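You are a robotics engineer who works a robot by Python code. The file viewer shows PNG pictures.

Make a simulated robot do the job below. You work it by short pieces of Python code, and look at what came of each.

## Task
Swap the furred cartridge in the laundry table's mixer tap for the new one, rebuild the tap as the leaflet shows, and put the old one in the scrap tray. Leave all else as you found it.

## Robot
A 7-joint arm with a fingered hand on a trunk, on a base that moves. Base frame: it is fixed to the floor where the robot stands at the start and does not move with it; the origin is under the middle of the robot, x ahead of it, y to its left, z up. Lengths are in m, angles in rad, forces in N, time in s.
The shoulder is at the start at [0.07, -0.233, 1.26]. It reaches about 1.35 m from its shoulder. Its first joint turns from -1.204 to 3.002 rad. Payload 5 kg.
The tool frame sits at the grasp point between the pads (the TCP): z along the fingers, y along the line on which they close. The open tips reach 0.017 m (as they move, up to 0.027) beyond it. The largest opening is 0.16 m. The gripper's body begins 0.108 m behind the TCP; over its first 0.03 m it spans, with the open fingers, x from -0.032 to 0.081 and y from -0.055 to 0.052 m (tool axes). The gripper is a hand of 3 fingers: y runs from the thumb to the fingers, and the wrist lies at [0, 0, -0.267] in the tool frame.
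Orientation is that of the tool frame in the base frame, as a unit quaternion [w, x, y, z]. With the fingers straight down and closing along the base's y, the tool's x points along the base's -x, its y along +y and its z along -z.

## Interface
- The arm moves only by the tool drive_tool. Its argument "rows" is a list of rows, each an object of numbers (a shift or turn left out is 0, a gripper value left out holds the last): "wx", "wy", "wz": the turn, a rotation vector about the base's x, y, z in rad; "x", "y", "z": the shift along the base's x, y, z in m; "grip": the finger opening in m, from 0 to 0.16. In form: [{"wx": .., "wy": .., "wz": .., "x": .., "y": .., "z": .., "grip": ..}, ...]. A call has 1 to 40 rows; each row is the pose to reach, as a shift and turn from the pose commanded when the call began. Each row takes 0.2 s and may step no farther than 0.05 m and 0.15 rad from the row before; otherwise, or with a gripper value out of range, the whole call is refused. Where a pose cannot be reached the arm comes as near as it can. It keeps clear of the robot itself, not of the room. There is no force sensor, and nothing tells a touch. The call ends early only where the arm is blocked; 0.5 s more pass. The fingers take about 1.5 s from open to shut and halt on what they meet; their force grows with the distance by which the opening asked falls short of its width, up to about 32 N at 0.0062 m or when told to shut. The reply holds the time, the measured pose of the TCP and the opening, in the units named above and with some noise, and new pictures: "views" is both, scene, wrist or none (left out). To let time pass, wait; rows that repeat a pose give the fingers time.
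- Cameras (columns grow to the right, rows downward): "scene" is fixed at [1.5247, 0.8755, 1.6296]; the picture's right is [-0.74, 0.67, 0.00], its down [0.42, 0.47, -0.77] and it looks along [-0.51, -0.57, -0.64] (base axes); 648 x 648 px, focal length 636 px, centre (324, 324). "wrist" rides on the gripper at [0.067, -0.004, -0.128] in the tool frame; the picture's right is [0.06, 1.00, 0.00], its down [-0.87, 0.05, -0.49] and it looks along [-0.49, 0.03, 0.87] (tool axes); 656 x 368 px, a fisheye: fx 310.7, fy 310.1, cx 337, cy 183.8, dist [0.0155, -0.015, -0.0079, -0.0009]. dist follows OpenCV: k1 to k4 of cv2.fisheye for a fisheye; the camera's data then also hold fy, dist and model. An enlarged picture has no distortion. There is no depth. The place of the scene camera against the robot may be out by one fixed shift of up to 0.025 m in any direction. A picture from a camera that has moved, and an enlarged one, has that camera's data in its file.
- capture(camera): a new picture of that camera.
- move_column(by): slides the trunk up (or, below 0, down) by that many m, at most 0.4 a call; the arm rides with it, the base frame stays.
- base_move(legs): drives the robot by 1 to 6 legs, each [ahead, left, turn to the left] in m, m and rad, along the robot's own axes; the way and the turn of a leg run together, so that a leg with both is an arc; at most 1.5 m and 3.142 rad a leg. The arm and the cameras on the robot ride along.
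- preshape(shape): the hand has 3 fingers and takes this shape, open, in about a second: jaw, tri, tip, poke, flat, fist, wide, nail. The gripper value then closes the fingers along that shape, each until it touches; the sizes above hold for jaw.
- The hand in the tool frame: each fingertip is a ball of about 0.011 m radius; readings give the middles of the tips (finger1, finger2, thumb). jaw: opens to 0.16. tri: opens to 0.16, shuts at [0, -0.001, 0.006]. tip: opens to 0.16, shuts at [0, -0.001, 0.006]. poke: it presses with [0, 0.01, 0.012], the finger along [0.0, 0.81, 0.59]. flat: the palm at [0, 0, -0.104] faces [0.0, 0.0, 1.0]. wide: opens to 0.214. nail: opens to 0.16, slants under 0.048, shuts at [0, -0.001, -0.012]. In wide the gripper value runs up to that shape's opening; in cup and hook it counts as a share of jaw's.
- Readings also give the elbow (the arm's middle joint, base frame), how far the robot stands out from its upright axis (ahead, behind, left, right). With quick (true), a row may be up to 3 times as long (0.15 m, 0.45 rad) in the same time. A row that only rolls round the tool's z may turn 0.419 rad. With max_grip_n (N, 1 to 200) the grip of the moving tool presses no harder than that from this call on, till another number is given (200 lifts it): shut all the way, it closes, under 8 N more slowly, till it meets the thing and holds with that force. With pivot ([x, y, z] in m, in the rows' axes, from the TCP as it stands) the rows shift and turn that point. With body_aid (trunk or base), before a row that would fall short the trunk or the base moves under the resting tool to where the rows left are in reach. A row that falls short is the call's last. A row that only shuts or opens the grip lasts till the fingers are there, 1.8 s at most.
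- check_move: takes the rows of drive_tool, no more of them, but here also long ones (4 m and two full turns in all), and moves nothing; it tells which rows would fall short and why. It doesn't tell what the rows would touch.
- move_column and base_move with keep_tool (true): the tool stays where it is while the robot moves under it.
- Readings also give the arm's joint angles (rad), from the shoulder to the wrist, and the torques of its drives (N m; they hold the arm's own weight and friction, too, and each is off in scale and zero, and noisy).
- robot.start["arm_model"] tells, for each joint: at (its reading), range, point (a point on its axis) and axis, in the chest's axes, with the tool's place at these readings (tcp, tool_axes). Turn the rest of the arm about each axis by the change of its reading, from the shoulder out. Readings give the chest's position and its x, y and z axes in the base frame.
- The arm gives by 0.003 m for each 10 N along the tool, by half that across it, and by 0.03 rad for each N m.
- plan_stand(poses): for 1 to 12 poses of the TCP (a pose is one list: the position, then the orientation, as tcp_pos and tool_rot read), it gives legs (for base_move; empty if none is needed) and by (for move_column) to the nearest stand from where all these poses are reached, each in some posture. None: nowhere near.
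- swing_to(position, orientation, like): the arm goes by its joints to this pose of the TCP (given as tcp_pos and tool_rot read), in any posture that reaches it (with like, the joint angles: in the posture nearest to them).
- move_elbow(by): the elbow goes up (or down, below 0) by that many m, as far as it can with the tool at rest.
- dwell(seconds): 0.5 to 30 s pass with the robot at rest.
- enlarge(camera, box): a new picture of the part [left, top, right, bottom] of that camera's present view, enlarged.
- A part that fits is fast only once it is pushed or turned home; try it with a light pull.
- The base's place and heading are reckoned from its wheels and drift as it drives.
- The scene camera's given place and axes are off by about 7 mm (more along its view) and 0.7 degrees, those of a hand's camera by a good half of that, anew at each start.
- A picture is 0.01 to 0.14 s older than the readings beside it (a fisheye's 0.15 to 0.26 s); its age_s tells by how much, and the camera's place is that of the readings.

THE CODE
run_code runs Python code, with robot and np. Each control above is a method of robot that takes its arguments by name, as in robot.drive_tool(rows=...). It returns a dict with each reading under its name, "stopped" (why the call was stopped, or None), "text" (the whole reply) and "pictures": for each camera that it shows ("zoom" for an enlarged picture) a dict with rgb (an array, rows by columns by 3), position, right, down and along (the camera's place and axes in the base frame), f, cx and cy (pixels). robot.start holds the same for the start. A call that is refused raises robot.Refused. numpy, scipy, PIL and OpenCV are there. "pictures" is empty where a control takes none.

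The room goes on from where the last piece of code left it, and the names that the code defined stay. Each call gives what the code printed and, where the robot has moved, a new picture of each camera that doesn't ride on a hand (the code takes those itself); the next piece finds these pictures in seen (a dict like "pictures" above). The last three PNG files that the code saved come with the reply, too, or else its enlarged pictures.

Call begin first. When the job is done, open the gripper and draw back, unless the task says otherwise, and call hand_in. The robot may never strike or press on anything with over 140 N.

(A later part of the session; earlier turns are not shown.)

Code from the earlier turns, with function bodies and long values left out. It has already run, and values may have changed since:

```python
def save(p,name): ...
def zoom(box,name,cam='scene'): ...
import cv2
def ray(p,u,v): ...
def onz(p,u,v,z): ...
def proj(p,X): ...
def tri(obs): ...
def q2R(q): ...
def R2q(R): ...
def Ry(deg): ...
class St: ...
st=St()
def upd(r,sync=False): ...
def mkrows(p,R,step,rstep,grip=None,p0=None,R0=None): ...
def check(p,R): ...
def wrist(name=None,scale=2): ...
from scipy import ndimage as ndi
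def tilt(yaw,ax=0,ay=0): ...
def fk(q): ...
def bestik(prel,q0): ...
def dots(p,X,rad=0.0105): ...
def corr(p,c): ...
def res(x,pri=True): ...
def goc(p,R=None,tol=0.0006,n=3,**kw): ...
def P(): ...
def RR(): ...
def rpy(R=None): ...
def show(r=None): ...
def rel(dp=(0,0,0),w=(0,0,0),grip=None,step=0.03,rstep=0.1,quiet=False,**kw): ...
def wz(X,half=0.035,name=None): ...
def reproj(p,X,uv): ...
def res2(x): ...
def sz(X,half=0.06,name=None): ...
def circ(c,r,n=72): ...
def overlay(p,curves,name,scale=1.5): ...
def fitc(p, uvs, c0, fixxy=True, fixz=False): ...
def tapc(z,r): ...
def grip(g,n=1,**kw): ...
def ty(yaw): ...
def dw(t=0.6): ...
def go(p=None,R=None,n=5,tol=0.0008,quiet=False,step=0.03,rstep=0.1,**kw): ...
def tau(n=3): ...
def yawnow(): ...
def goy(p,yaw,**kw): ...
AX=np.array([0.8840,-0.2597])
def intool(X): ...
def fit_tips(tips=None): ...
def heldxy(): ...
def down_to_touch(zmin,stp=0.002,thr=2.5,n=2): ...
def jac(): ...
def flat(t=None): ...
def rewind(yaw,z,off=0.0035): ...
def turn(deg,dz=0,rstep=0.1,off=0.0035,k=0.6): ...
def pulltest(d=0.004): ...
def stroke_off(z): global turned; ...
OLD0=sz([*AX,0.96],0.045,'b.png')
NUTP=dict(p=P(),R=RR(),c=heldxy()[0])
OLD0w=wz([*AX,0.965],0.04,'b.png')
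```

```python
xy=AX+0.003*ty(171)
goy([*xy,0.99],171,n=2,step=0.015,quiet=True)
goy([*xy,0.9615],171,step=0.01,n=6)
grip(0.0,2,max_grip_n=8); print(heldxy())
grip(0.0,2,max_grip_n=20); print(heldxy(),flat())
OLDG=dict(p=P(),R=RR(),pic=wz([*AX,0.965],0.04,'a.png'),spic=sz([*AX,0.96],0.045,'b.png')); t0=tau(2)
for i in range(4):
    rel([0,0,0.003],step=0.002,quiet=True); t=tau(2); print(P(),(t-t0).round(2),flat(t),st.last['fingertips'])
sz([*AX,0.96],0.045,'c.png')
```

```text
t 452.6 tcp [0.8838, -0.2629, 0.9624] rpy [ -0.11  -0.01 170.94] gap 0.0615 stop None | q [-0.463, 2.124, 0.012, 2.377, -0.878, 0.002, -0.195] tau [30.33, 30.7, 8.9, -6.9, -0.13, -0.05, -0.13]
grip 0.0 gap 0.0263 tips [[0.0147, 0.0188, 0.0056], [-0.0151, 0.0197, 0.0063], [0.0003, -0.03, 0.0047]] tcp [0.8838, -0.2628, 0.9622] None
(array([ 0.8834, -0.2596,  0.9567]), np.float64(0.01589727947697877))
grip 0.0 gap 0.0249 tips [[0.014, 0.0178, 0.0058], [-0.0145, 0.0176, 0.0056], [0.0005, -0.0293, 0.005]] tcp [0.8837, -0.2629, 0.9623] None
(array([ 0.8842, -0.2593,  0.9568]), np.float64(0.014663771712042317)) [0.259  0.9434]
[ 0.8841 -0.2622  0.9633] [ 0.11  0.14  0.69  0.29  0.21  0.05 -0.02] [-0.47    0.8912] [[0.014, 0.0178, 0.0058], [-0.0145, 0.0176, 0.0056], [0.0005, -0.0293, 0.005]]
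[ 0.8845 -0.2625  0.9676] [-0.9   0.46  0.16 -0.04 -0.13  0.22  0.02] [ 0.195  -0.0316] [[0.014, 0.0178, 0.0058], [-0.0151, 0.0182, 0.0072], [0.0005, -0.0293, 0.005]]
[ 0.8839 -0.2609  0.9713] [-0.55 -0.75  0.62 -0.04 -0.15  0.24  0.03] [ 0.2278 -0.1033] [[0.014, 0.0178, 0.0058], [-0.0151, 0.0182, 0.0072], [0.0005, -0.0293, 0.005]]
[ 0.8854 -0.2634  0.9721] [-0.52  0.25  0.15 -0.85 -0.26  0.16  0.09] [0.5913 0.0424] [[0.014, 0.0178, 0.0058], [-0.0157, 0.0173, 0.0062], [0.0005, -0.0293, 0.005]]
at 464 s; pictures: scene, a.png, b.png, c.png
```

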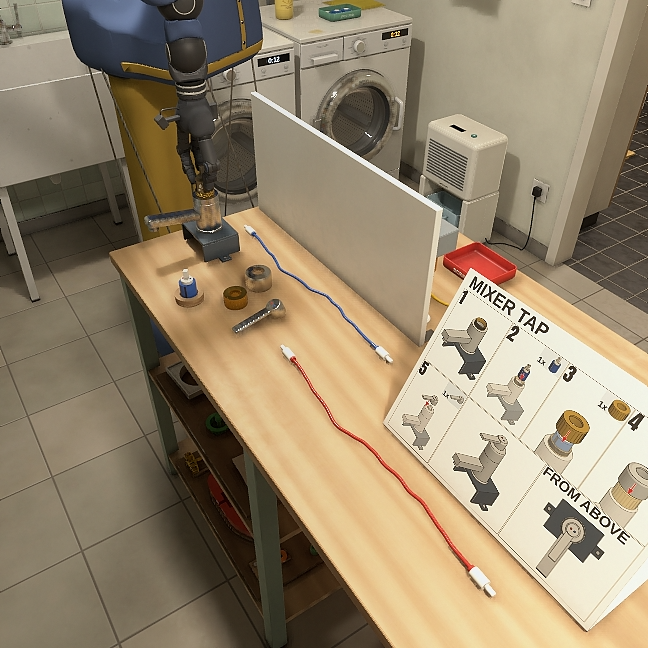

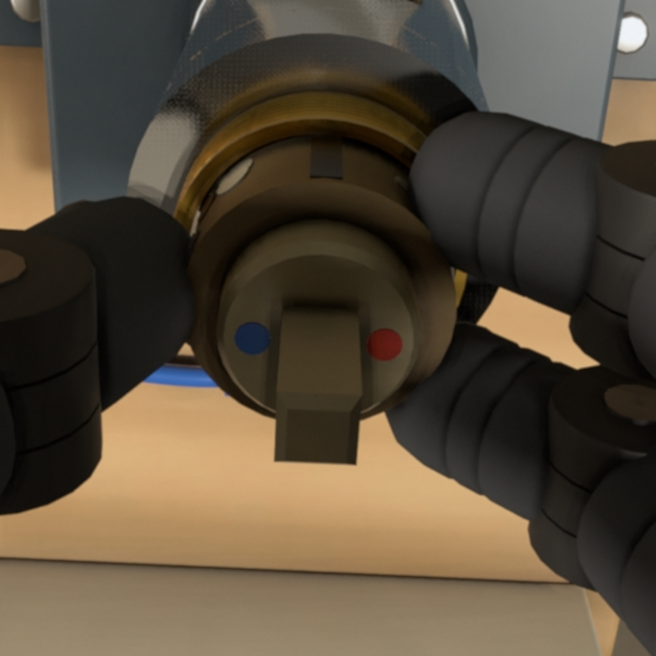

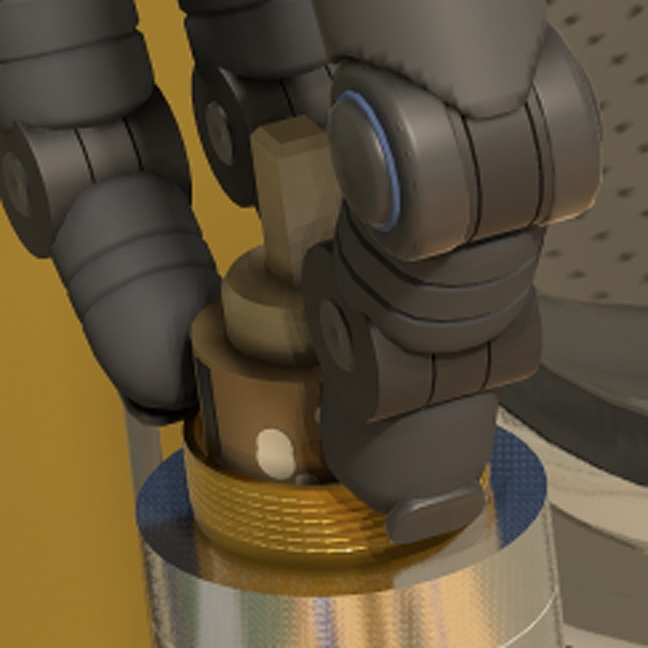

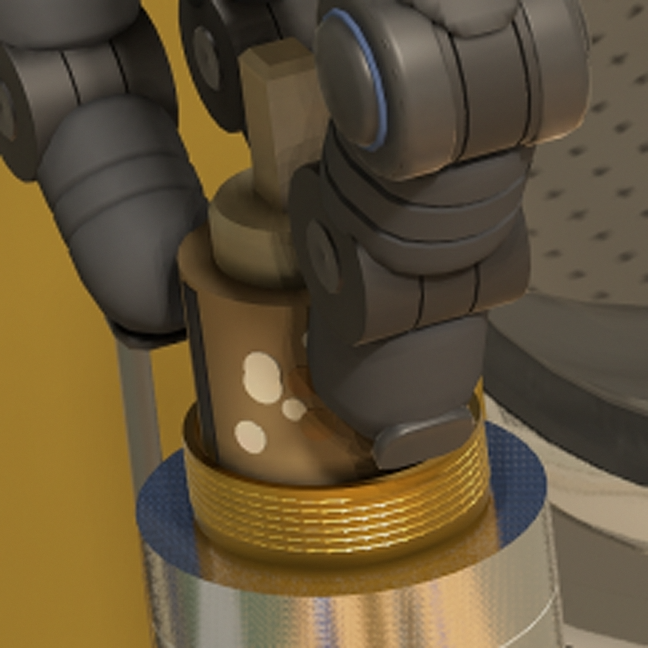

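```python
rel([0,0,0.03],step=0.004)
rel([0,0,0.03],step=0.008)
sz([*AX,0.98],0.07,'a.png')
goy([0.88,-0.235,1.05],171,n=1)
wz([*AX,0.93],0.04,'b.png')
goy([0.84,-0.255,1.05],171,n=1)
SEAT=wz([*AX,0.93],0.035,'c.png')
```

```text
t 465.6 tcp [0.8851, -0.2621, 1.005] rpy [ -0.23  -0.02 170.94] gap 0.0248 stop None | q [-0.346, 2.152, -0.014, 2.398, -0.906, 0.084, -0.183] tau [28.37, 30.93, 9.12, -8.37, -0.11, 0.06, -0.31]
t 466.8 tcp [0.8834, -0.2635, 1.034] rpy [ -0.23  -0.02 170.94] gap 0.0248 stop None | q [-0.274, 2.169, -0.019, 2.407, -0.929, 0.145, -0.178] tau [28.15, 31.8, 8.34, -9.56, -0.26, 0.25, -0.26]
t 468.3 tcp [0.8796, -0.2345, 1.0491] rpy [ -0.11  -0.01 170.94] gap 0.0248 stop None | q [-0.297, 2.196, 0.024, 2.353, -0.929, 0.199, -0.188] tau [30.43, 30.52, 8.61, -9.23, -0.07, 0.22, -0.16]
t 469.7 tcp [0.8387, -0.2561, 1.0498] rpy [  0.47  -0.08 170.94] gap 0.0249 stop None | q [-0.356, 2.232, 0.11, 2.412, -0.908, 0.19, -0.077] tau [30.39, 28.04, 8.04, -9.92, -0.2, 0.24, -0.15]
at 470 s; pictures: scene, a.png, b.png, c.png
```

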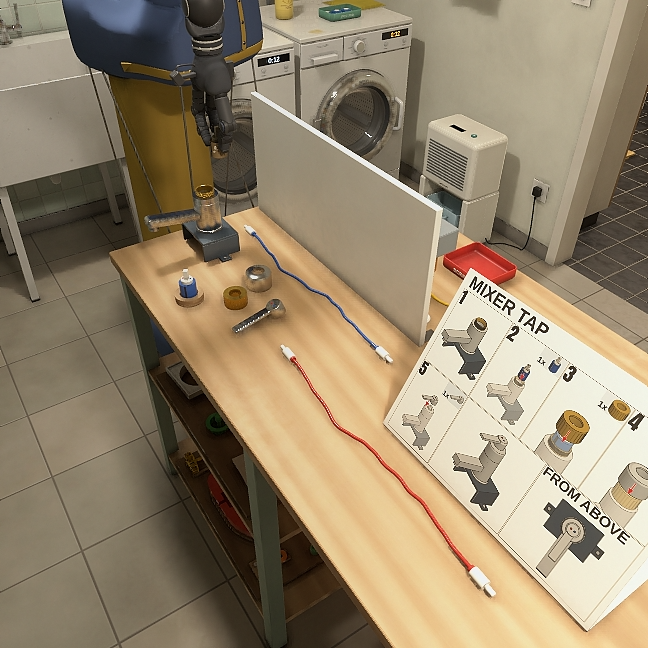

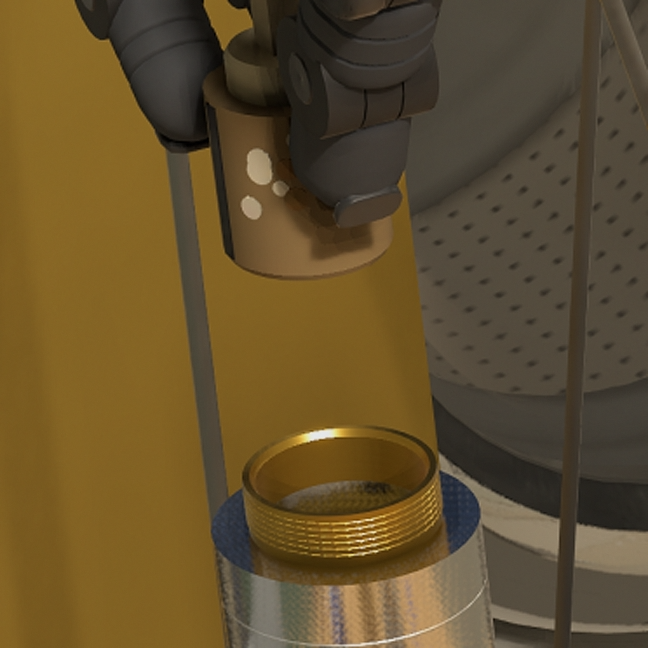

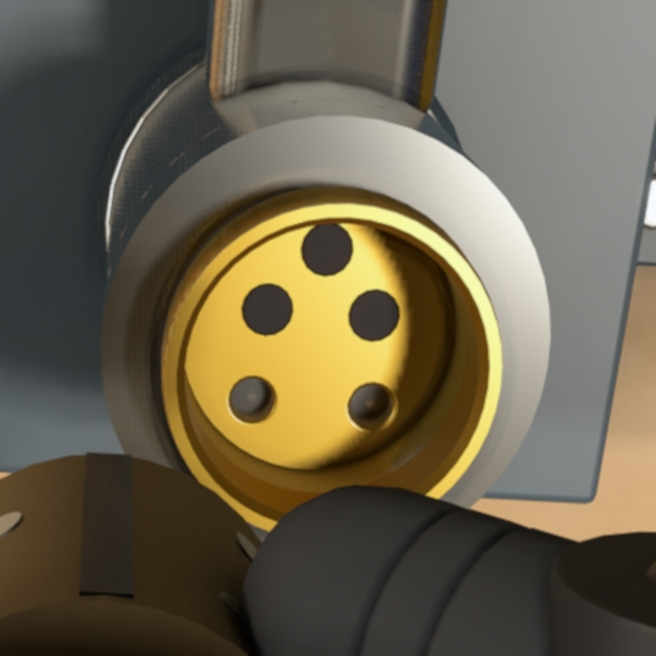

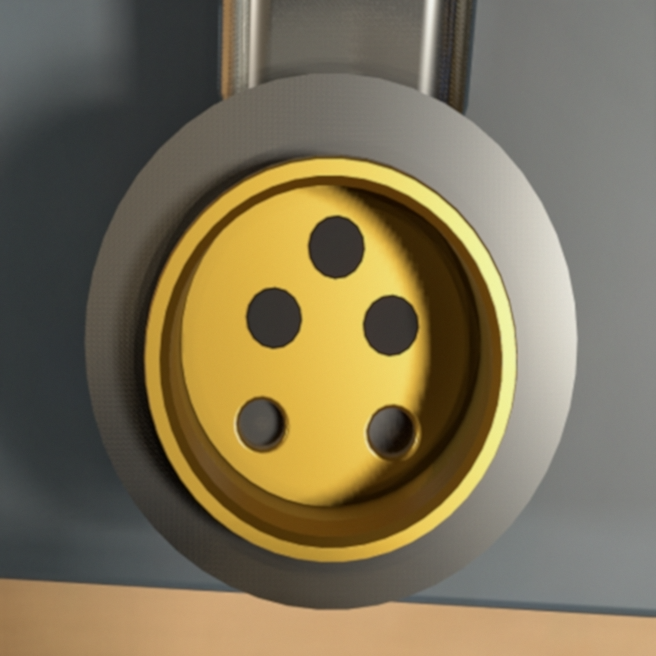

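```python
h1=onz(SEAT,262,424,0.921); h2=onz(SEAT,393,432,0.921); d=h1-h2; print(h1,h2,np.degrees(np.arctan2(d[1],d[0]))-90,np.linalg.norm(d))
print('rim',fitc(SEAT,[(144,358),(517,365),(332,157),(328,563)],np.r_[AX,0.946],fixxy=False,fixz=True))
print('shoulder',fitc(SEAT,[(85,340),(577,342),(335,73),(330,609)],np.r_[AX,0.935],fixxy=False,fixz=True))
print('bore',fitc(SEAT,[(160,358),(501,365),(332,177),(328,548)],np.r_[AX,0.946],fixxy=False,fixz=True))
goy([0.955,-0.135,1.05],171,n=0)
goy([0.955,-0.135,0.856],171,n=3,step=0.025)
print(down_to_touch(0.838,thr=2.0))
sz([0.955,-0.135,0.83],0.06,'b.png')
```

```text
[ 0.8761 -0.2499  0.921 ] [ 0.8736 -0.266   0.921 ] -9.120855252824796 0.016344466477217563
rim (array([ 0.8842, -0.2593,  0.946 ,  0.0207]), array([-0., -0.,  0.,  0.]))
shoulder (array([ 0.8843, -0.2593,  0.935 ,  0.0285]), array([ 0.,  0., -0., -0.]))
bore (array([ 0.8841, -0.2593,  0.946 ,  0.019 ]), array([-0., -0.,  0.,  0.]))
t 471.3 tcp [0.9567, -0.135, 1.0495] rpy [ -0.22  -0.13 170.94] gap 0.0248 stop None | q [-0.339, 2.187, -0.023, 2.086, -0.923, 0.297, -0.422] tau [33.12, 32.27, 9.23, -10.19, -0.25, 0.14, -0.19]
t 475.1 tcp [0.9541, -0.1356, 0.856] rpy [  0.36  -0.2  170.94] gap 0.0249 stop None | q [-0.784, 2.122, 0.089, 1.998, -0.73, 0.072, -0.431] tau [41.39, 25.67, 9.35, -7.03, -0.04, 0.22, -0.16]
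   [ 0.9545 -0.1354  0.8541] [ 0.23 -0.19  0.63  0.   -0.07 -0.02  0.  ]
   [ 0.9553 -0.1358  0.8519] [-0.05 -0.32  0.04 -0.24 -0.15  0.05  0.02]
   [ 0.9548 -0.1357  0.8484] [ 0.07 -1.03 -0.17  0.29  0.06 -0.09  0.  ]
   [ 0.955  -0.137   0.8479] [ 0.1  -0.7  -0.43 -0.21 -0.02  0.05  0.06]
   [ 0.9548 -0.1348  0.8469] [ 0.44 -1.17 -0.26 -0.07 -0.08  0.01 -0.01]
   [ 0.9548 -0.1361  0.8449] [ 1.02 -1.27  0.11 -0.04 -0.1   0.07  0.04]
   [ 0.9537 -0.1347  0.8427] [ 0.37 -1.05 -0.45 -0.62 -0.   -0.02 -0.08]
   [ 0.9537 -0.1354  0.8405] [ 1.52 -0.58 -0.12 -0.38  0.04  0.01  0.09]
   [ 0.955  -0.1359  0.8387] [ 0.65 -1.52 -0.51 -0.57  0.   -0.11  0.13]
   [ 0.9546 -0.135   0.8382] [-0.45 -2.09 -1.42 -0.57  0.38  0.01 -0.04]
   [ 0.9552 -0.1345  0.839 ] [-6.16 -2.76 -1.68  1.09  0.98 -0.21 -0.02]
True
at 493 s; pictures: scene, b.png
```

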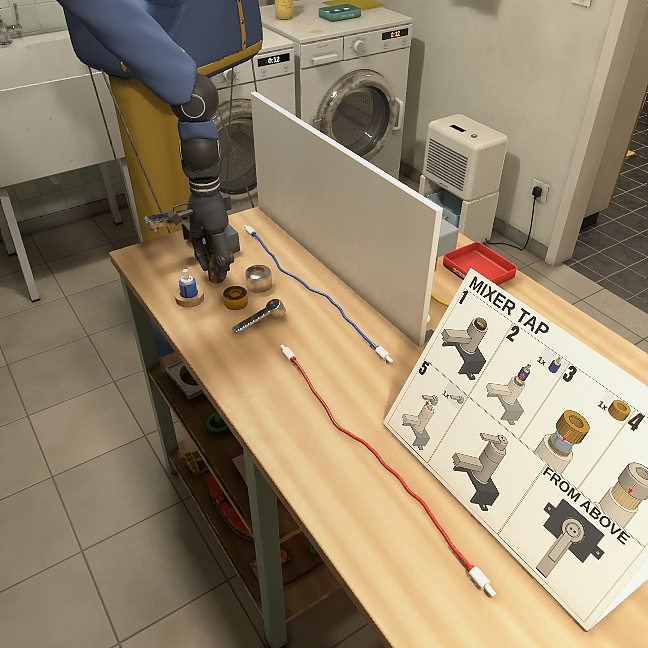

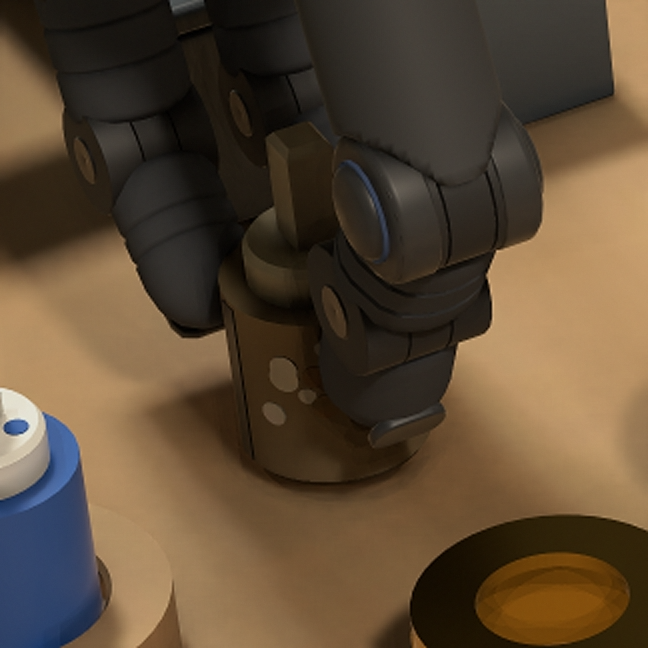

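```python
rel([0,0,0.002]); OLDP=dict(p=P(),c=heldxy()[0])
grip(0.034,2); sz([0.955,-0.135,0.83],0.06,'a.png'); grip(0.052,2)
rel([0,0,0.07],step=0.012)
wz([*OLDP['c'][:2],0.845],0.04,'b.png'); sz([0.955,-0.135,0.83],0.06,'c.png')
```

```text
t 493.5 tcp [0.9556, -0.1345, 0.8392] rpy [  0.25  -0.21 171.05] gap 0.0256 stop None | q [-0.829, 2.122, 0.103, 1.981, -0.705, 0.056, -0.438] tau [39.45, 23.15, 7.68, -7.87, -0.09, -0.22, -0.3]
grip 0.034 gap 0.0349 tips [[0.0147, 0.0256, 0.0066], [-0.0147, 0.0262, 0.0061], [0.0001, -0.0299, 0.0043]] tcp [0.9552, -0.1349, 0.8373] None
grip 0.052 gap 0.0522 tips [[0.0154, 0.036, 0.0062], [-0.0147, 0.0362, 0.0062], [-0.0002, -0.0383, 0.0044]] tcp [0.9553, -0.1349, 0.8371] None
t 497.5 tcp [0.9551, -0.1361, 0.9071] rpy [  0.25  -0.21 170.94] gap 0.0522 stop None | q [-0.653, 2.122, 0.052, 2.035, -0.792, 0.117, -0.428] tau [39.05, 29.03, 9.14, -8.87, -0.27, 0.2, -0.24]
at 497 s; pictures: scene, a.png, b.png, c.png
```

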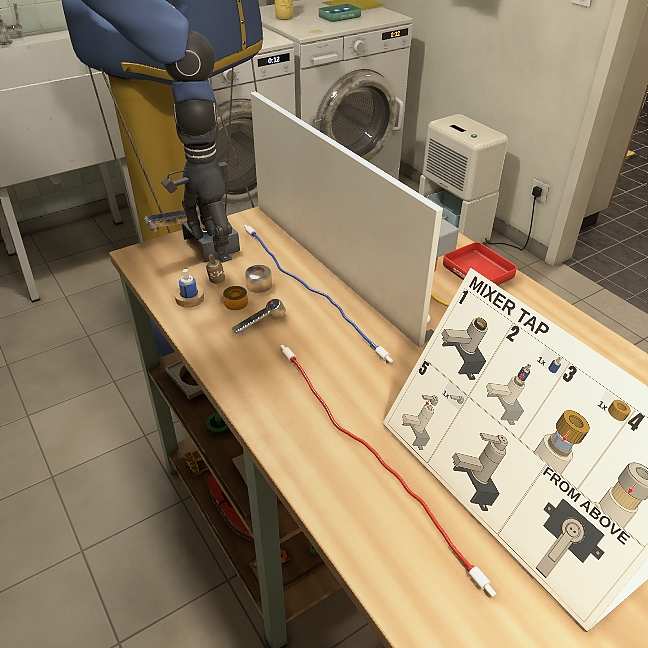

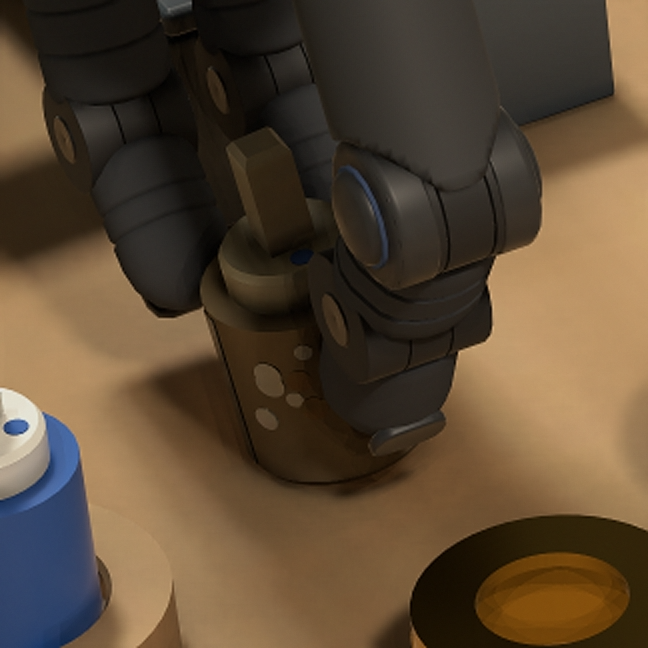

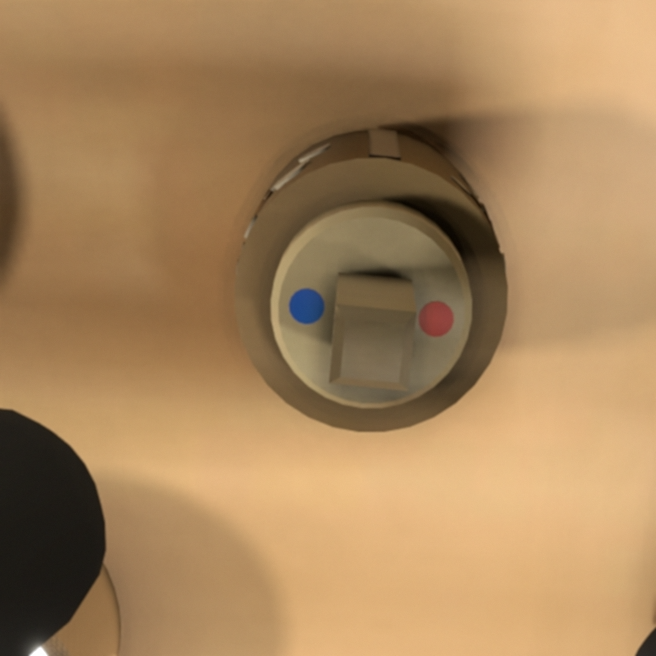

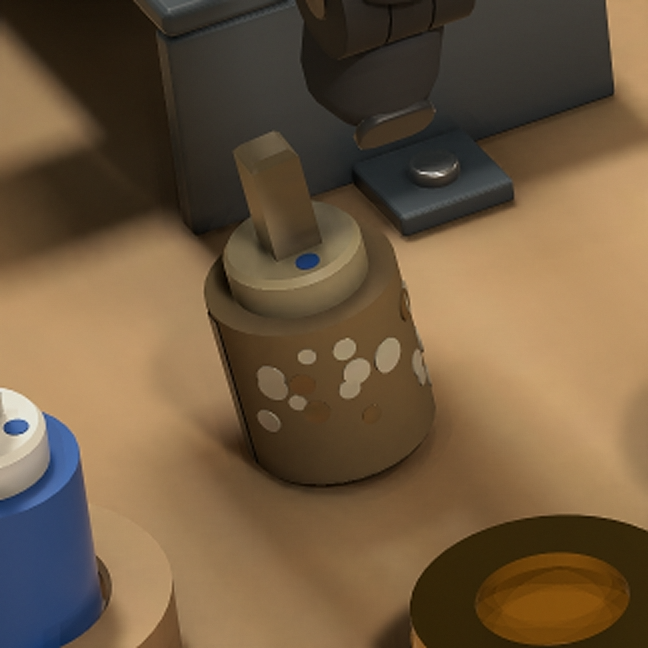

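```python
CN=np.array([1.0386,-0.1148,0.856])
go(P()+[0,0,0.05],n=0,quiet=True)
Vn=[]
for i,(dx,dy,z,yaw) in enumerate([(0,0,0.92,220),(-0.06,-0.05,0.96,220),(0,0,0.93,130),(0.03,0.025,0.92,220)]):
    if i==1: go(P()+[0,0,0.04],n=0,quiet=True)
    goy([CN[0]+dx,CN[1]+dy,z],yaw,n=1); dw(0.5)
    v=wz(CN,0.03); d=dots(v,CN,0.012); Vn.append((v,d)); print(d)
for k in (0,1): print(tri([(v,*d[k][:2]) for v,d in Vn if d[k][2]>900]))
for i in range(3): save(Vn[[0,1,3][i]][0],'abc'[i]+'.png')
```

```text
t 501.0 tcp [1.04, -0.1139, 0.9201] rpy [  -0.07    0.15 -139.91] gap 0.0521 stop None | q [-0.548, 2.169, -0.162, 1.934, -0.679, 0.22, -1.4] tau [38.56, 32.3, 8.16, -10.7, -0.04, -0.01, -0.22]
[(414.0, 355.0, 1527), (329.4, 315.3, 95452)]
t 504.0 tcp [0.9784, -0.1655, 0.9605] rpy [  -0.22    0.08 -140.01] gap 0.0521 stop None | q [-0.442, 2.21, -0.166, 2.117, -0.717, 0.173, -1.276] tau [35.22, 32.52, 8.11, -9.21, -0.11, 0.11, -0.28]
[(417.1, 143.4, 1365), (257.0, 137.5, 1615)]
t 508.7 tcp [1.0374, -0.1143, 0.9296] rpy [  0.1    0.05 130.1 ] gap 0.0521 stop None | q [-0.51, 2.026, -0.03, 1.923, -0.901, 0.178, 0.103] tau [34.08, 36.02, 10.68, -8.98, -0.16, 0.27, -0.25]
[(341.1, 237.8, 1618), (337.6, 288.4, 99098)]
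t 513.2 tcp [1.0696, -0.0894, 0.9208] rpy [  -0.04   -0.11 -140.01] gap 0.0521 stop None | q [-0.583, 2.213, -0.204, 1.852, -0.606, 0.293, -1.422] tau [40.81, 32.67, 6.55, -9.38, -0.12, -0.07, -0.19]
[(423.8, 336.4, 1465), (323.0, 179.5, 53026)]
(array([ 1.0437, -0.1219,  0.8547]), array([0.001 , 0.0006, 0.0008, 0.0003]))
(array([ 1.036 , -0.1131,  0.8304]), array([0.006 , 0.0048, 0.0002, 0.0043]))
at 514 s; pictures: scene, a.png, b.png, c.png
```

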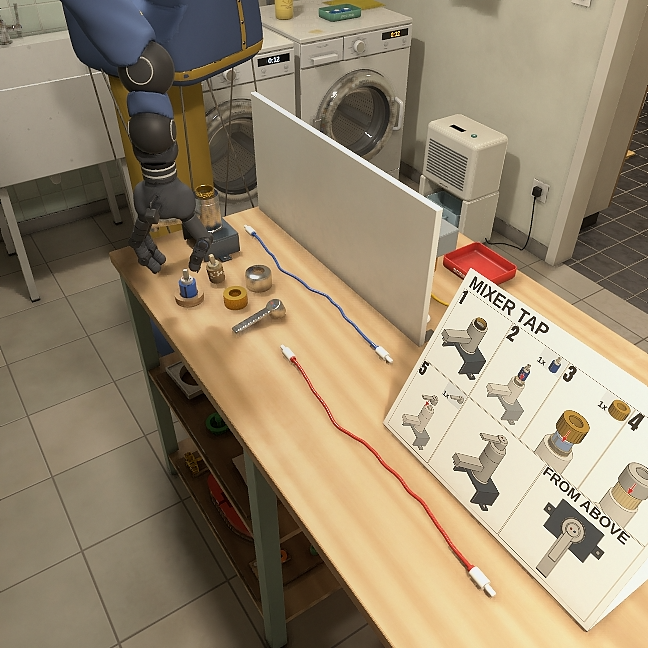

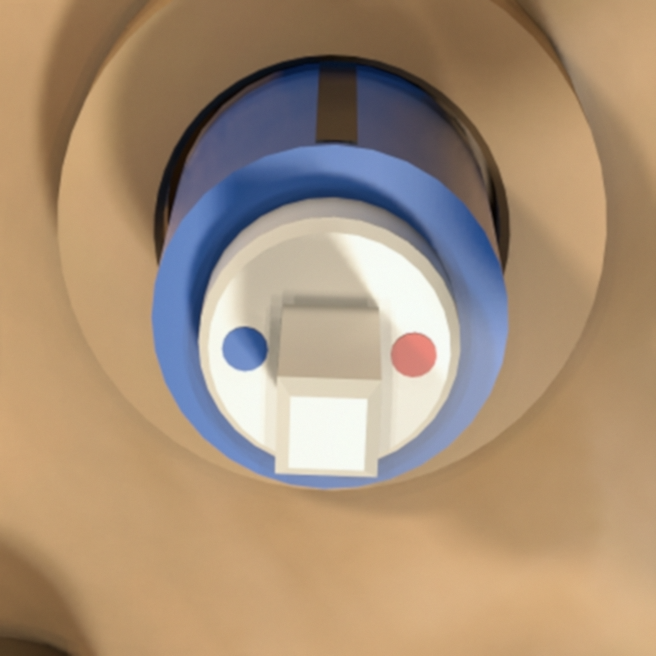

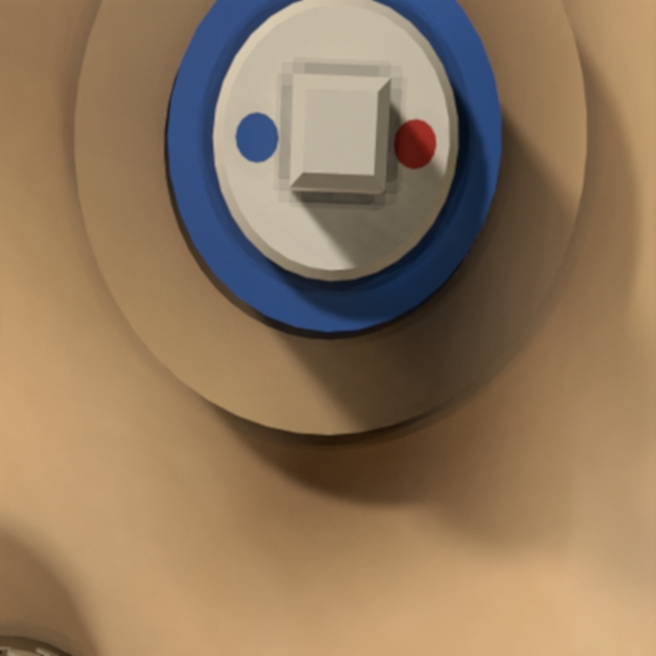

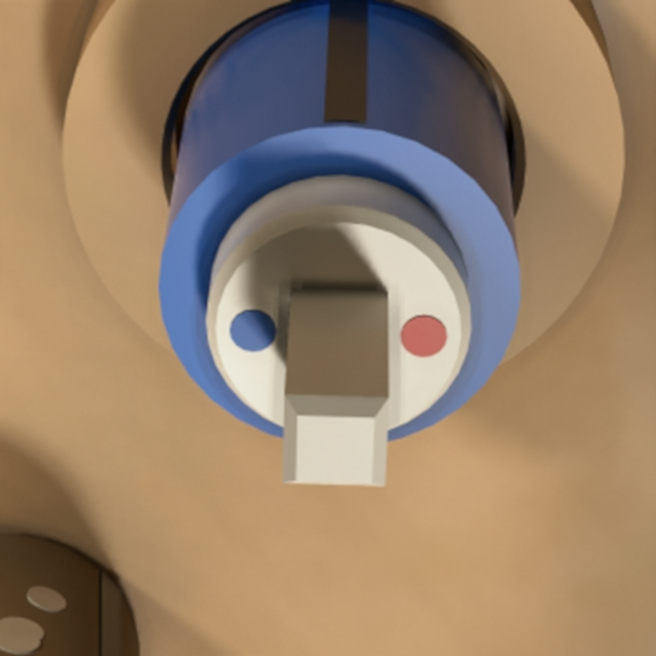

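```python
v0,v1,v3=Vn[0][0],Vn[1][0],Vn[3][0]
rd,e=tri([(v0,414,355),(v1,415.5,143.5),(v3,423.8,336.4)]); print(rd,e)
bl,e=tri([(v0,244,348),(v1,257,137.5),(v3,252,330)]); print(bl,e)
sm,e=tri([(v0,327,433),(v1,340,125),(v3,335,450)]); print(sm,e)
d=bl-rd; ang=np.degrees(np.arctan2(d[1],d[0]))-90; print(ang)
CN=(rd+bl)/2; yawN=ang+180
xy=CN[:2]+0.003*ty(yawN)
grip(0.056,2)
goy([*xy,0.90],yawN,n=3,step=0.015)
goy([*xy,CN[2]-0.005],yawN,n=6,step=0.01)
sz(CN,0.06,'a.png')
grip(0.0,2,max_grip_n=6); print(heldxy())
grip(0.0,2,max_grip_n=20); print(heldxy(),flat())
wz(P()+RR().apply(OLDG['R'].inv().apply(np.r_[AX,0.965]-OLDG['p'])),0.04,'b.png'); sz(CN,0.06,'c.png')
```

```text
[ 1.0438 -0.1214  0.8561] [0.0008 0.0004 0.0005]
[ 1.0333 -0.1094  0.8558] [0.0008 0.0004 0.0005]
[ 1.0389 -0.115   0.8775] [0.0008 0.0003 0.0005]
41.27378647320927
grip 0.056 gap 0.0555 tips [[0.0157, 0.0382, 0.0062], [-0.015, 0.0383, 0.0054], [0.0003, -0.0392, 0.0053]] tcp [1.0695, -0.0893, 0.9208] None
t 515.5 tcp [1.0402, -0.1173, 0.9001] rpy [   0.17   -0.19 -138.89] gap 0.0558 stop None | q [-0.606, 2.204, -0.185, 1.927, -0.597, 0.215, -1.396] tau [40.2, 30.52, 6.33, -10.39, 0.11, 0.19, -0.16]
t 518.2 tcp [1.0407, -0.1176, 0.8504] rpy [  -0.11    0.04 -138.78] gap 0.0559 stop None | q [-0.719, 2.178, -0.134, 1.894, -0.562, 0.166, -1.403] tau [42.04, 29.77, 6.01, -9.44, -0.37, -0.05, -0.31]
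grip 0.0 gap 0.0292 tips [[0.0146, 0.0199, 0.0062], [-0.0154, 0.0227, 0.0061], [0.0, -0.0303, 0.0045]] tcp [1.0406, -0.1164, 0.852] None
(array([ 1.0371, -0.1164,  0.8464]), np.float64(0.01710153858116986))
grip 0.0 gap 0.0262 tips [[0.0144, 0.0192, 0.0063], [-0.0148, 0.0214, 0.0061], [-0.0005, -0.0271, 0.0039]] tcp [1.0405, -0.1163, 0.8519] None
(array([ 1.0384, -0.1166,  0.8465]), np.float64(0.015003804025441173)) [-0.0945 -0.1164]
at 521 s; pictures: scene, a.png, b.png, c.png
```

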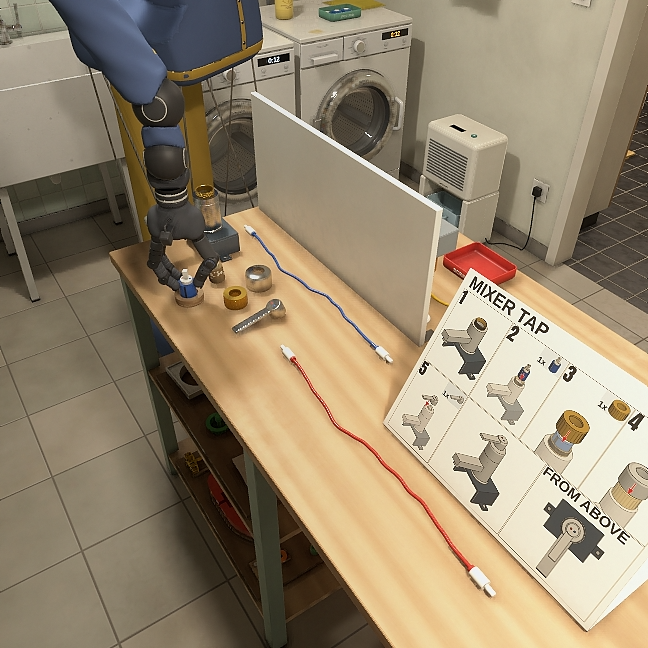

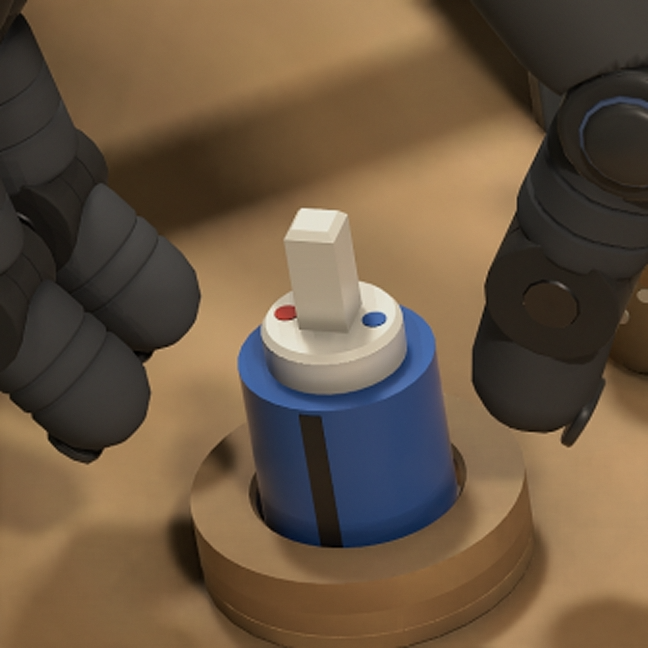

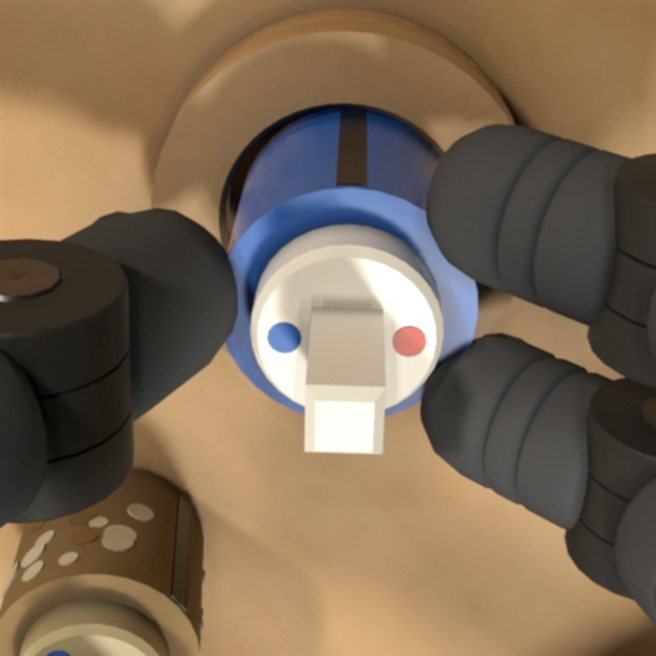

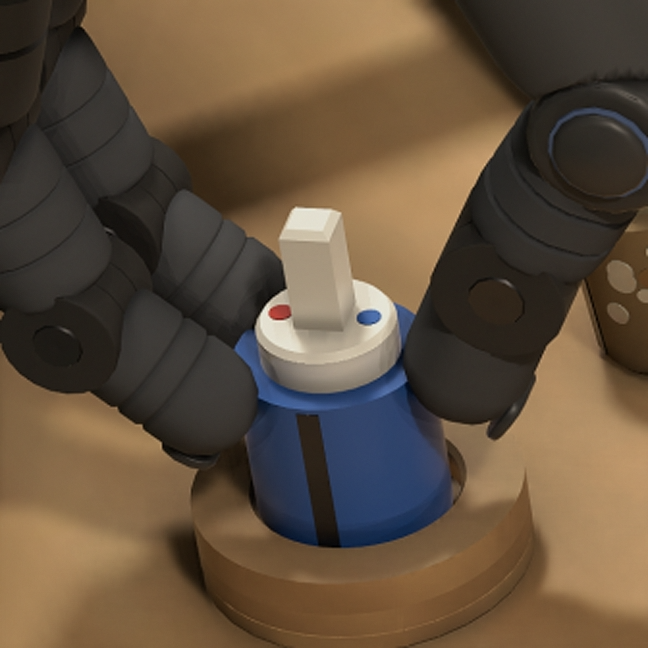

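```python
CAMT=None
def toolcam(pic,p,R):
    """the same picture with its camera given in the tool frame"""
    q=dict(pic); Ri=R.inv()
    q['position']=Ri.apply(pic['position']-p)
    for k in('right','down','along'): q[k]=Ri.apply(pic[k])
    return q
def blob(p,u,v,rad=26):
    im=cv2.GaussianBlur(p['rgb'].astype(float),(0,0),1.0); u=int(u);v=int(v)
    c=im[v-3:v+4,u-3:u+4].reshape(-1,3).mean(0); n=lambda a:a/np.maximum(a.sum(-1,keepdims=True),1)
    d=np.linalg.norm(n(im)-n(c),axis=-1); yy,xx=np.mgrid[:im.shape[0],:im.shape[1]]; rr=np.hypot(xx-u,yy-v)
    th=np.median(d[(rr>rad*0.85)&(rr<rad)])*0.6
    L,_=ndi.label((d<th)&(rr<rad)); m=L==L[v,u]; cy,cx=ndi.center_of_mass(m); return cx+0.5,cy+0.5,int(m.sum())
def inhand(pic,p,R,red,blue,sp=0.016,stem=None):
    q=toolcam(pic,p,R); r_=blob(pic,*red); b_=blob(pic,*blue)
    z=0.0; 
    for i in range(5):
        a=onz(q,*r_[:2],z); b=onz(q,*b_[:2],z); z=q['position'][2]+(z-q['position'][2])*sp/np.linalg.norm(a-b)
    c=(a+b)/2; d=a-b; out=dict(c=c,ang=np.degrees(np.arctan2(-d[0],d[1])))
    if stem: out['stem']=onz(q,*stem,z-0.021)
    return out
print('ref',inhand(OLDG['pic'],OLDG['p'],OLDG['R'],(384,344),(252,338),stem=(316,435)))
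v=wz(P()+RR().apply(OLDG['R'].inv().apply(np.r_[AX,0.965]-OLDG['p'])),0.04,'b.png')
print('new',inhand(v,P(),RR(),(409,341),(284,338),stem=(344,427)))
```

```text
ref {'c': array([ 0.0014, -0.0046, -0.0082]), 'ang': np.float64(-0.34189807562289387), 'stem': array([ 0.0017, -0.0044, -0.0292])}
new {'c': array([-0.0016, -0.0011, -0.0019]), 'ang': np.float64(-1.336815766247122), 'stem': array([-0.0014, -0.0012, -0.0229])}
at 521 s; pictures: b.png
```

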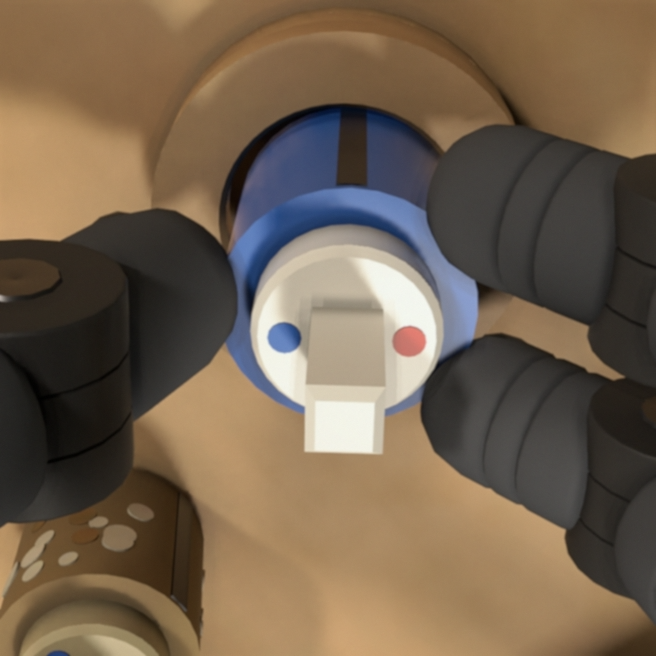

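```python
tgt=P()+RR().apply([-0.0015,0.0025,0.0063])
grip(0.036,2); grip(0.05,1)
goy(tgt,yawN-1,n=6,step=0.004)
grip(0.0,2,max_grip_n=6); print(heldxy())
grip(0.0,2,max_grip_n=20); print(heldxy(),flat())
def handpic(name='b.png'): return wz(P()+RR().apply(OLDG['R'].inv().apply(np.r_[AX,0.965]-OLDG['p'])),0.04,name)
v=handpic(); sz(CN,0.06,'c.png')
```

```text
grip 0.036 gap 0.036 tips [[0.0148, 0.0282, 0.0056], [-0.0152, 0.0279, 0.0055], [0.0004, -0.0301, 0.0056]] tcp [1.0405, -0.1163, 0.852] None
grip 0.05 gap 0.0498 tips [[0.0148, 0.0351, 0.0063], [-0.0154, 0.0344, 0.0065], [0.0, -0.0366, 0.0051]] tcp [1.0405, -0.1163, 0.852] None
t 526.2 tcp [1.0408, -0.1194, 0.8453] rpy [   0.07   -0.15 -139.61] gap 0.0499 stop None | q [-0.731, 2.171, -0.129, 1.892, -0.562, 0.164, -1.393] tau [42.65, 30.3, 6.69, -9.28, -0.27, 0.01, -0.16]
grip 0.0 gap 0.026 tips [[0.0155, 0.0168, 0.0067], [-0.0149, 0.0161, 0.0061], [-0.0006, -0.0312, 0.0048]] tcp [1.0407, -0.1193, 0.8455] None
(array([ 1.0381, -0.115 ,  0.8396]), np.float64(0.01526978300158897))
grip 0.0 gap 0.0254 tips [[0.0146, 0.0165, 0.0066], [-0.0149, 0.0161, 0.0061], [0.0001, -0.0307, 0.0044]] tcp [1.0407, -0.1193, 0.8453] None
(array([ 1.0376, -0.1155,  0.8396]), np.float64(0.014815810075814364)) [ 0.2945 -0.4353]
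at 529 s; pictures: scene, b.png, c.png
```

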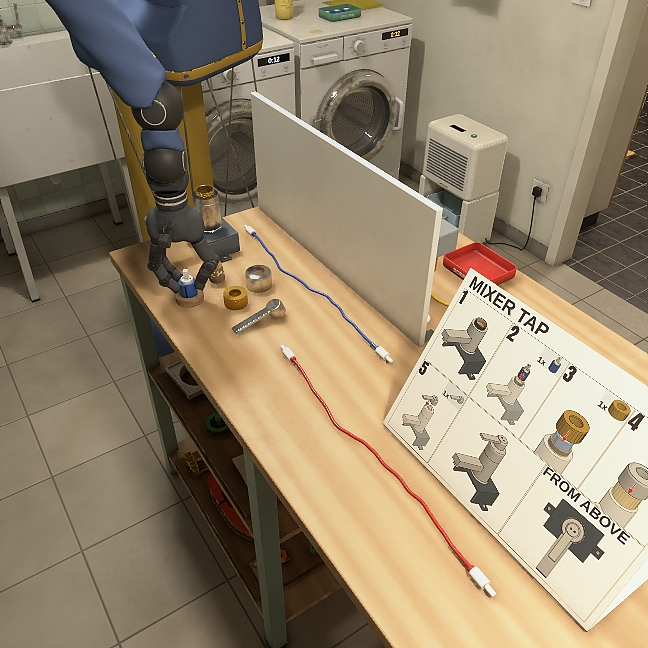

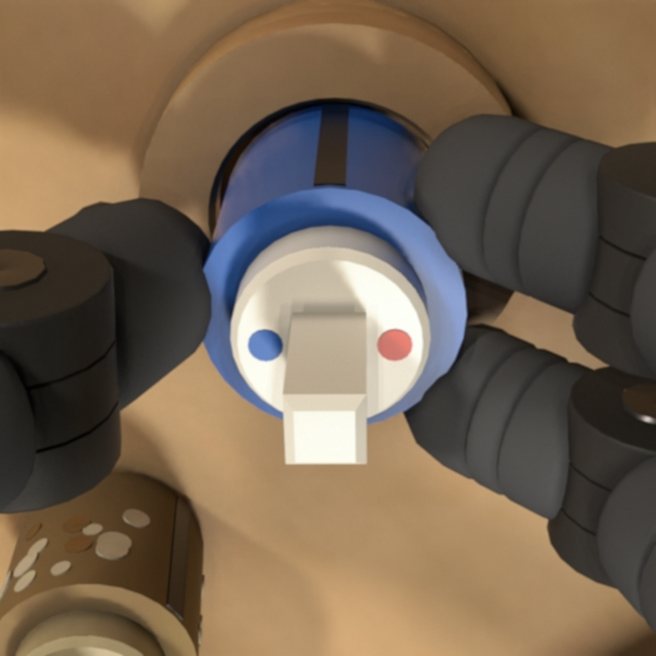

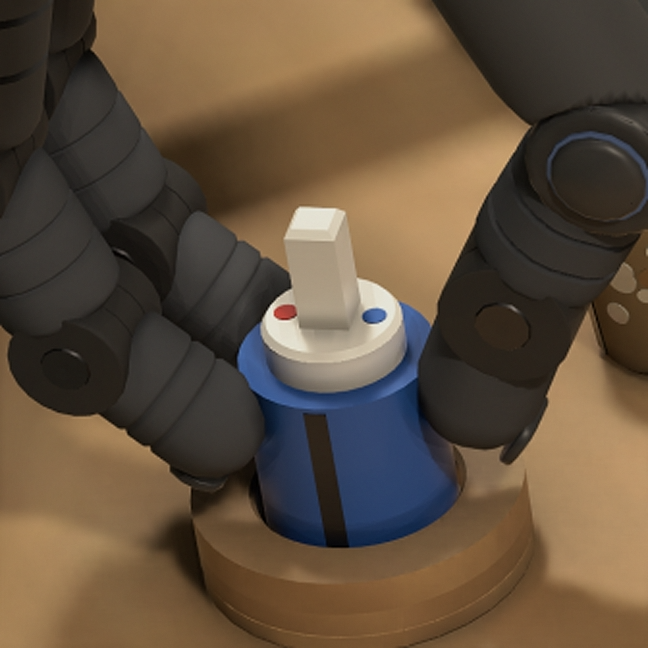

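```python
rel([0,0,0.03],step=0.004); sz(CN,0.06,'a.png')
rel([0,0,0.15],step=0.025)
goy([*(AX+0.004*ty(171)),1.02],171,n=3)
v=handpic('b.png'); pv,Rv=P(),RR(); sz([*AX,0.98],0.06,'c.png')
print(inhand(v,pv,Rv,(395,345),(265,345),stem=(325,437)))
```

```text
t 531.2 tcp [1.041, -0.121, 0.8753] rpy [   0.07   -0.15 -139.61] gap 0.0254 stop None | q [-0.651, 2.182, -0.164, 1.916, -0.588, 0.188, -1.391] tau [39.62, 31.5, 7.37, -9.56, -0.13, 0.18, -0.21]
t 532.9 tcp [1.0406, -0.1217, 1.0273] rpy [   0.      0.   -139.61] gap 0.0249 stop None | q [-0.344, 2.288, -0.274, 1.983, -0.688, 0.365, -1.391] tau [34.82, 34.16, 8.17, -11.73, -0.21, -0.01, -0.29]
t 536.6 tcp [0.8849, -0.2621, 1.0195] rpy [  0.     0.   171.05] gap 0.0254 stop None | q [-0.319, 2.265, -0.096, 2.402, -0.78, 0.122, -0.176] tau [30.46, 28.62, 6.76, -9.02, -0.27, 0.16, -0.29]
{'c': array([ 0.0016, -0.0036, -0.0112]), 'ang': np.float64(-1.5618776118553126), 'stem': array([ 0.0034, -0.0035, -0.0322])}
at 537 s; pictures: scene, a.png, b.png, c.png
```

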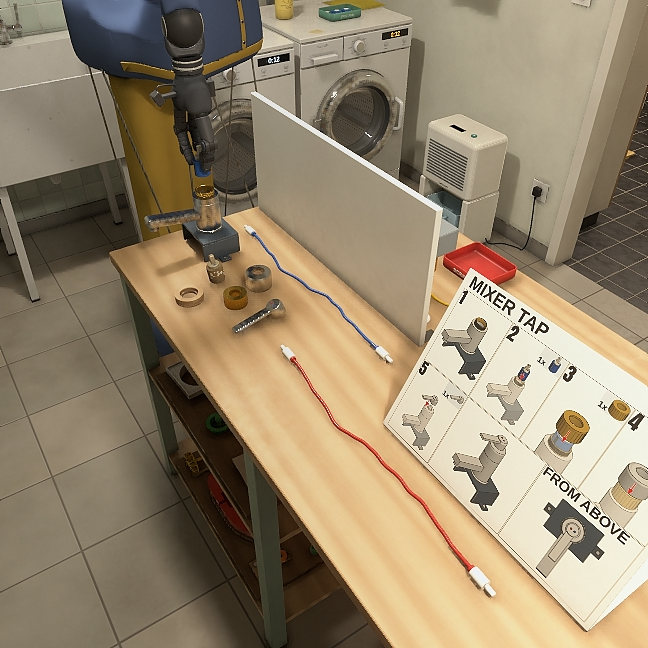

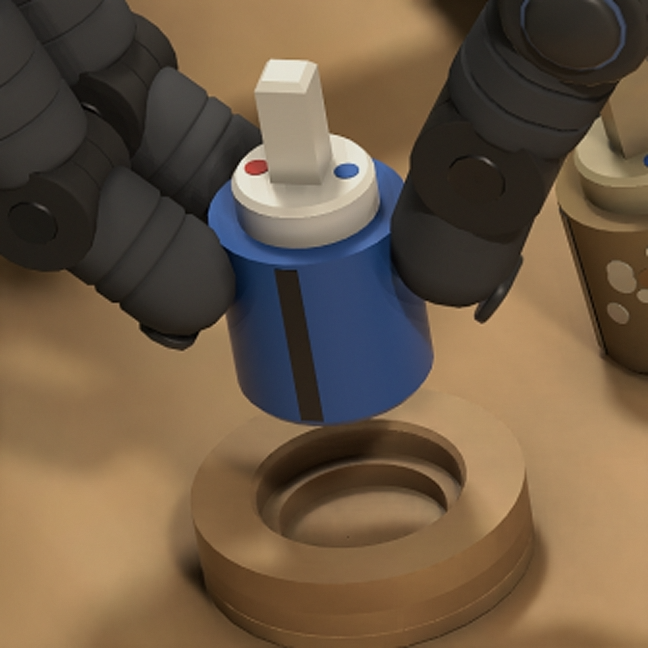

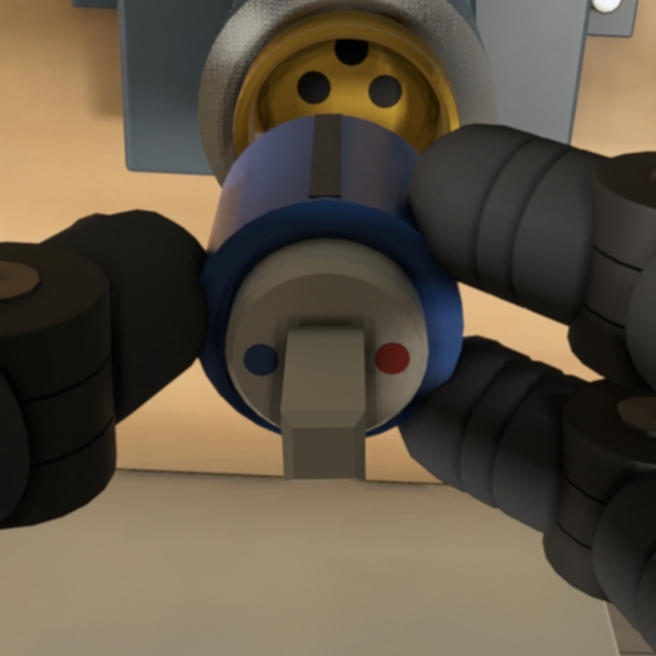

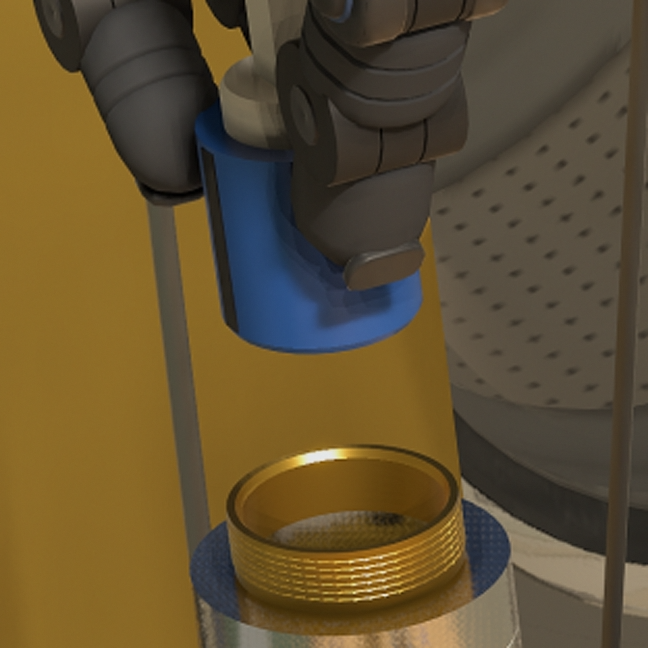

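```python
ih=inhand(v,pv,Rv,(392,358),(261,359),stem=(324,453)); print(ih)
def wang(pic,red,blue,z):
    a=onz(pic,*blob(pic,*red)[:2],z); b=onz(pic,*blob(pic,*blue)[:2],z); d=b-a; return np.degrees(np.arctan2(d[1],d[0]))-90,(a+b)/2,np.linalg.norm(d)
print('now',wang(v,(392,358),(261,359),pv[2]+0.0065))
print('ref',wang(OLDG['pic'],(384,344),(252,338),0.9687))
print('ref0',wang(OLD0w,(402,351),(273,344),0.9687))
a_now=wang(v,(392,358),(261,359),pv[2]+0.0065)[0]
yawI=yawnow()+(-9.0-a_now); print(yawI)
ref=inhand(OLDG['pic'],OLDG['p'],OLDG['R'],(384,344),(252,338),stem=(316,435))
cw=OLDG['p']+OLDG['R'].apply(ref['c']); print('ref collar world',cw)
seatTCP=cw-Ry(yawI).apply(ih['c']); print(seatTCP)
```

```text
{'c': array([-0.    , -0.004 , -0.0096]), 'ang': np.float64(-4.050012514058968), 'stem': array([ 0.0003, -0.0036, -0.0306])}
now (np.float64(-4.896800404663281), array([ 0.8838, -0.2578,  1.026 ]), np.float64(0.016390027231874698))
ref (np.float64(-8.65601952831112), array([ 0.8848, -0.2585,  0.9687]), np.float64(0.016229766520343993))
ref0 (np.float64(-8.682391627636619), array([ 0.8846, -0.2606,  0.9687]), np.float64(0.016073016145315415))
166.94998748594085
ref collar world [ 0.8858 -0.2586  0.9705]
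[ 0.8849 -0.2625  0.9609]
at 537 s; pictures: none, as the robot has not moved
```

```python
xy=np.array([0.8840,-0.2630]); yawI=167.2
goy([*xy,0.988],yawI,n=6,step=0.01)
handpic('a.png'); sz([*AX,0.96],0.045,'b.png')
def fz(t,t0):
    J=jac(); W=np.array([1,1,1.5,1.5,5,5,0]); F=np.linalg.lstsq(J*W[:,None],(t-t0)*W,rcond=None)[0]; return F
t0=tau(4); TB=t0[4:6].copy()
for i in range(4):
    e=(xy-P()[:2])*0.4
    rel([e[0],e[1],-0.003],quiet=True); t=tau(2); F=fz(t,t0); print(P(),F.round(1))
    if F[2]<-6 or np.linalg.norm(F[:2])>5: break
sz([*AX,0.96],0.045,'c.png')
```

```text
t 540.9 tcp [0.8832, -0.2608, 0.9889] rpy [ -0.46  -0.05 167.14] gap 0.0254 stop None | q [-0.4, 2.238, -0.073, 2.393, -0.77, 0.054, -0.112] tau [31.57, 29.2, 7.73, -8.96, -0.29, 0.15, -0.15]
[ 0.8835 -0.2632  0.9865] [-0.2  0.3  0.5]
[ 0.8836 -0.2619  0.9829] [-0.3 -0.  -0.9]
[ 0.884  -0.2631  0.9813] [-0.2  0.5 -0.3]
[ 0.8854 -0.2645  0.9775] [ 0.8  2.  -0.1]
at 549 s; pictures: scene, a.png, b.png, c.png
```

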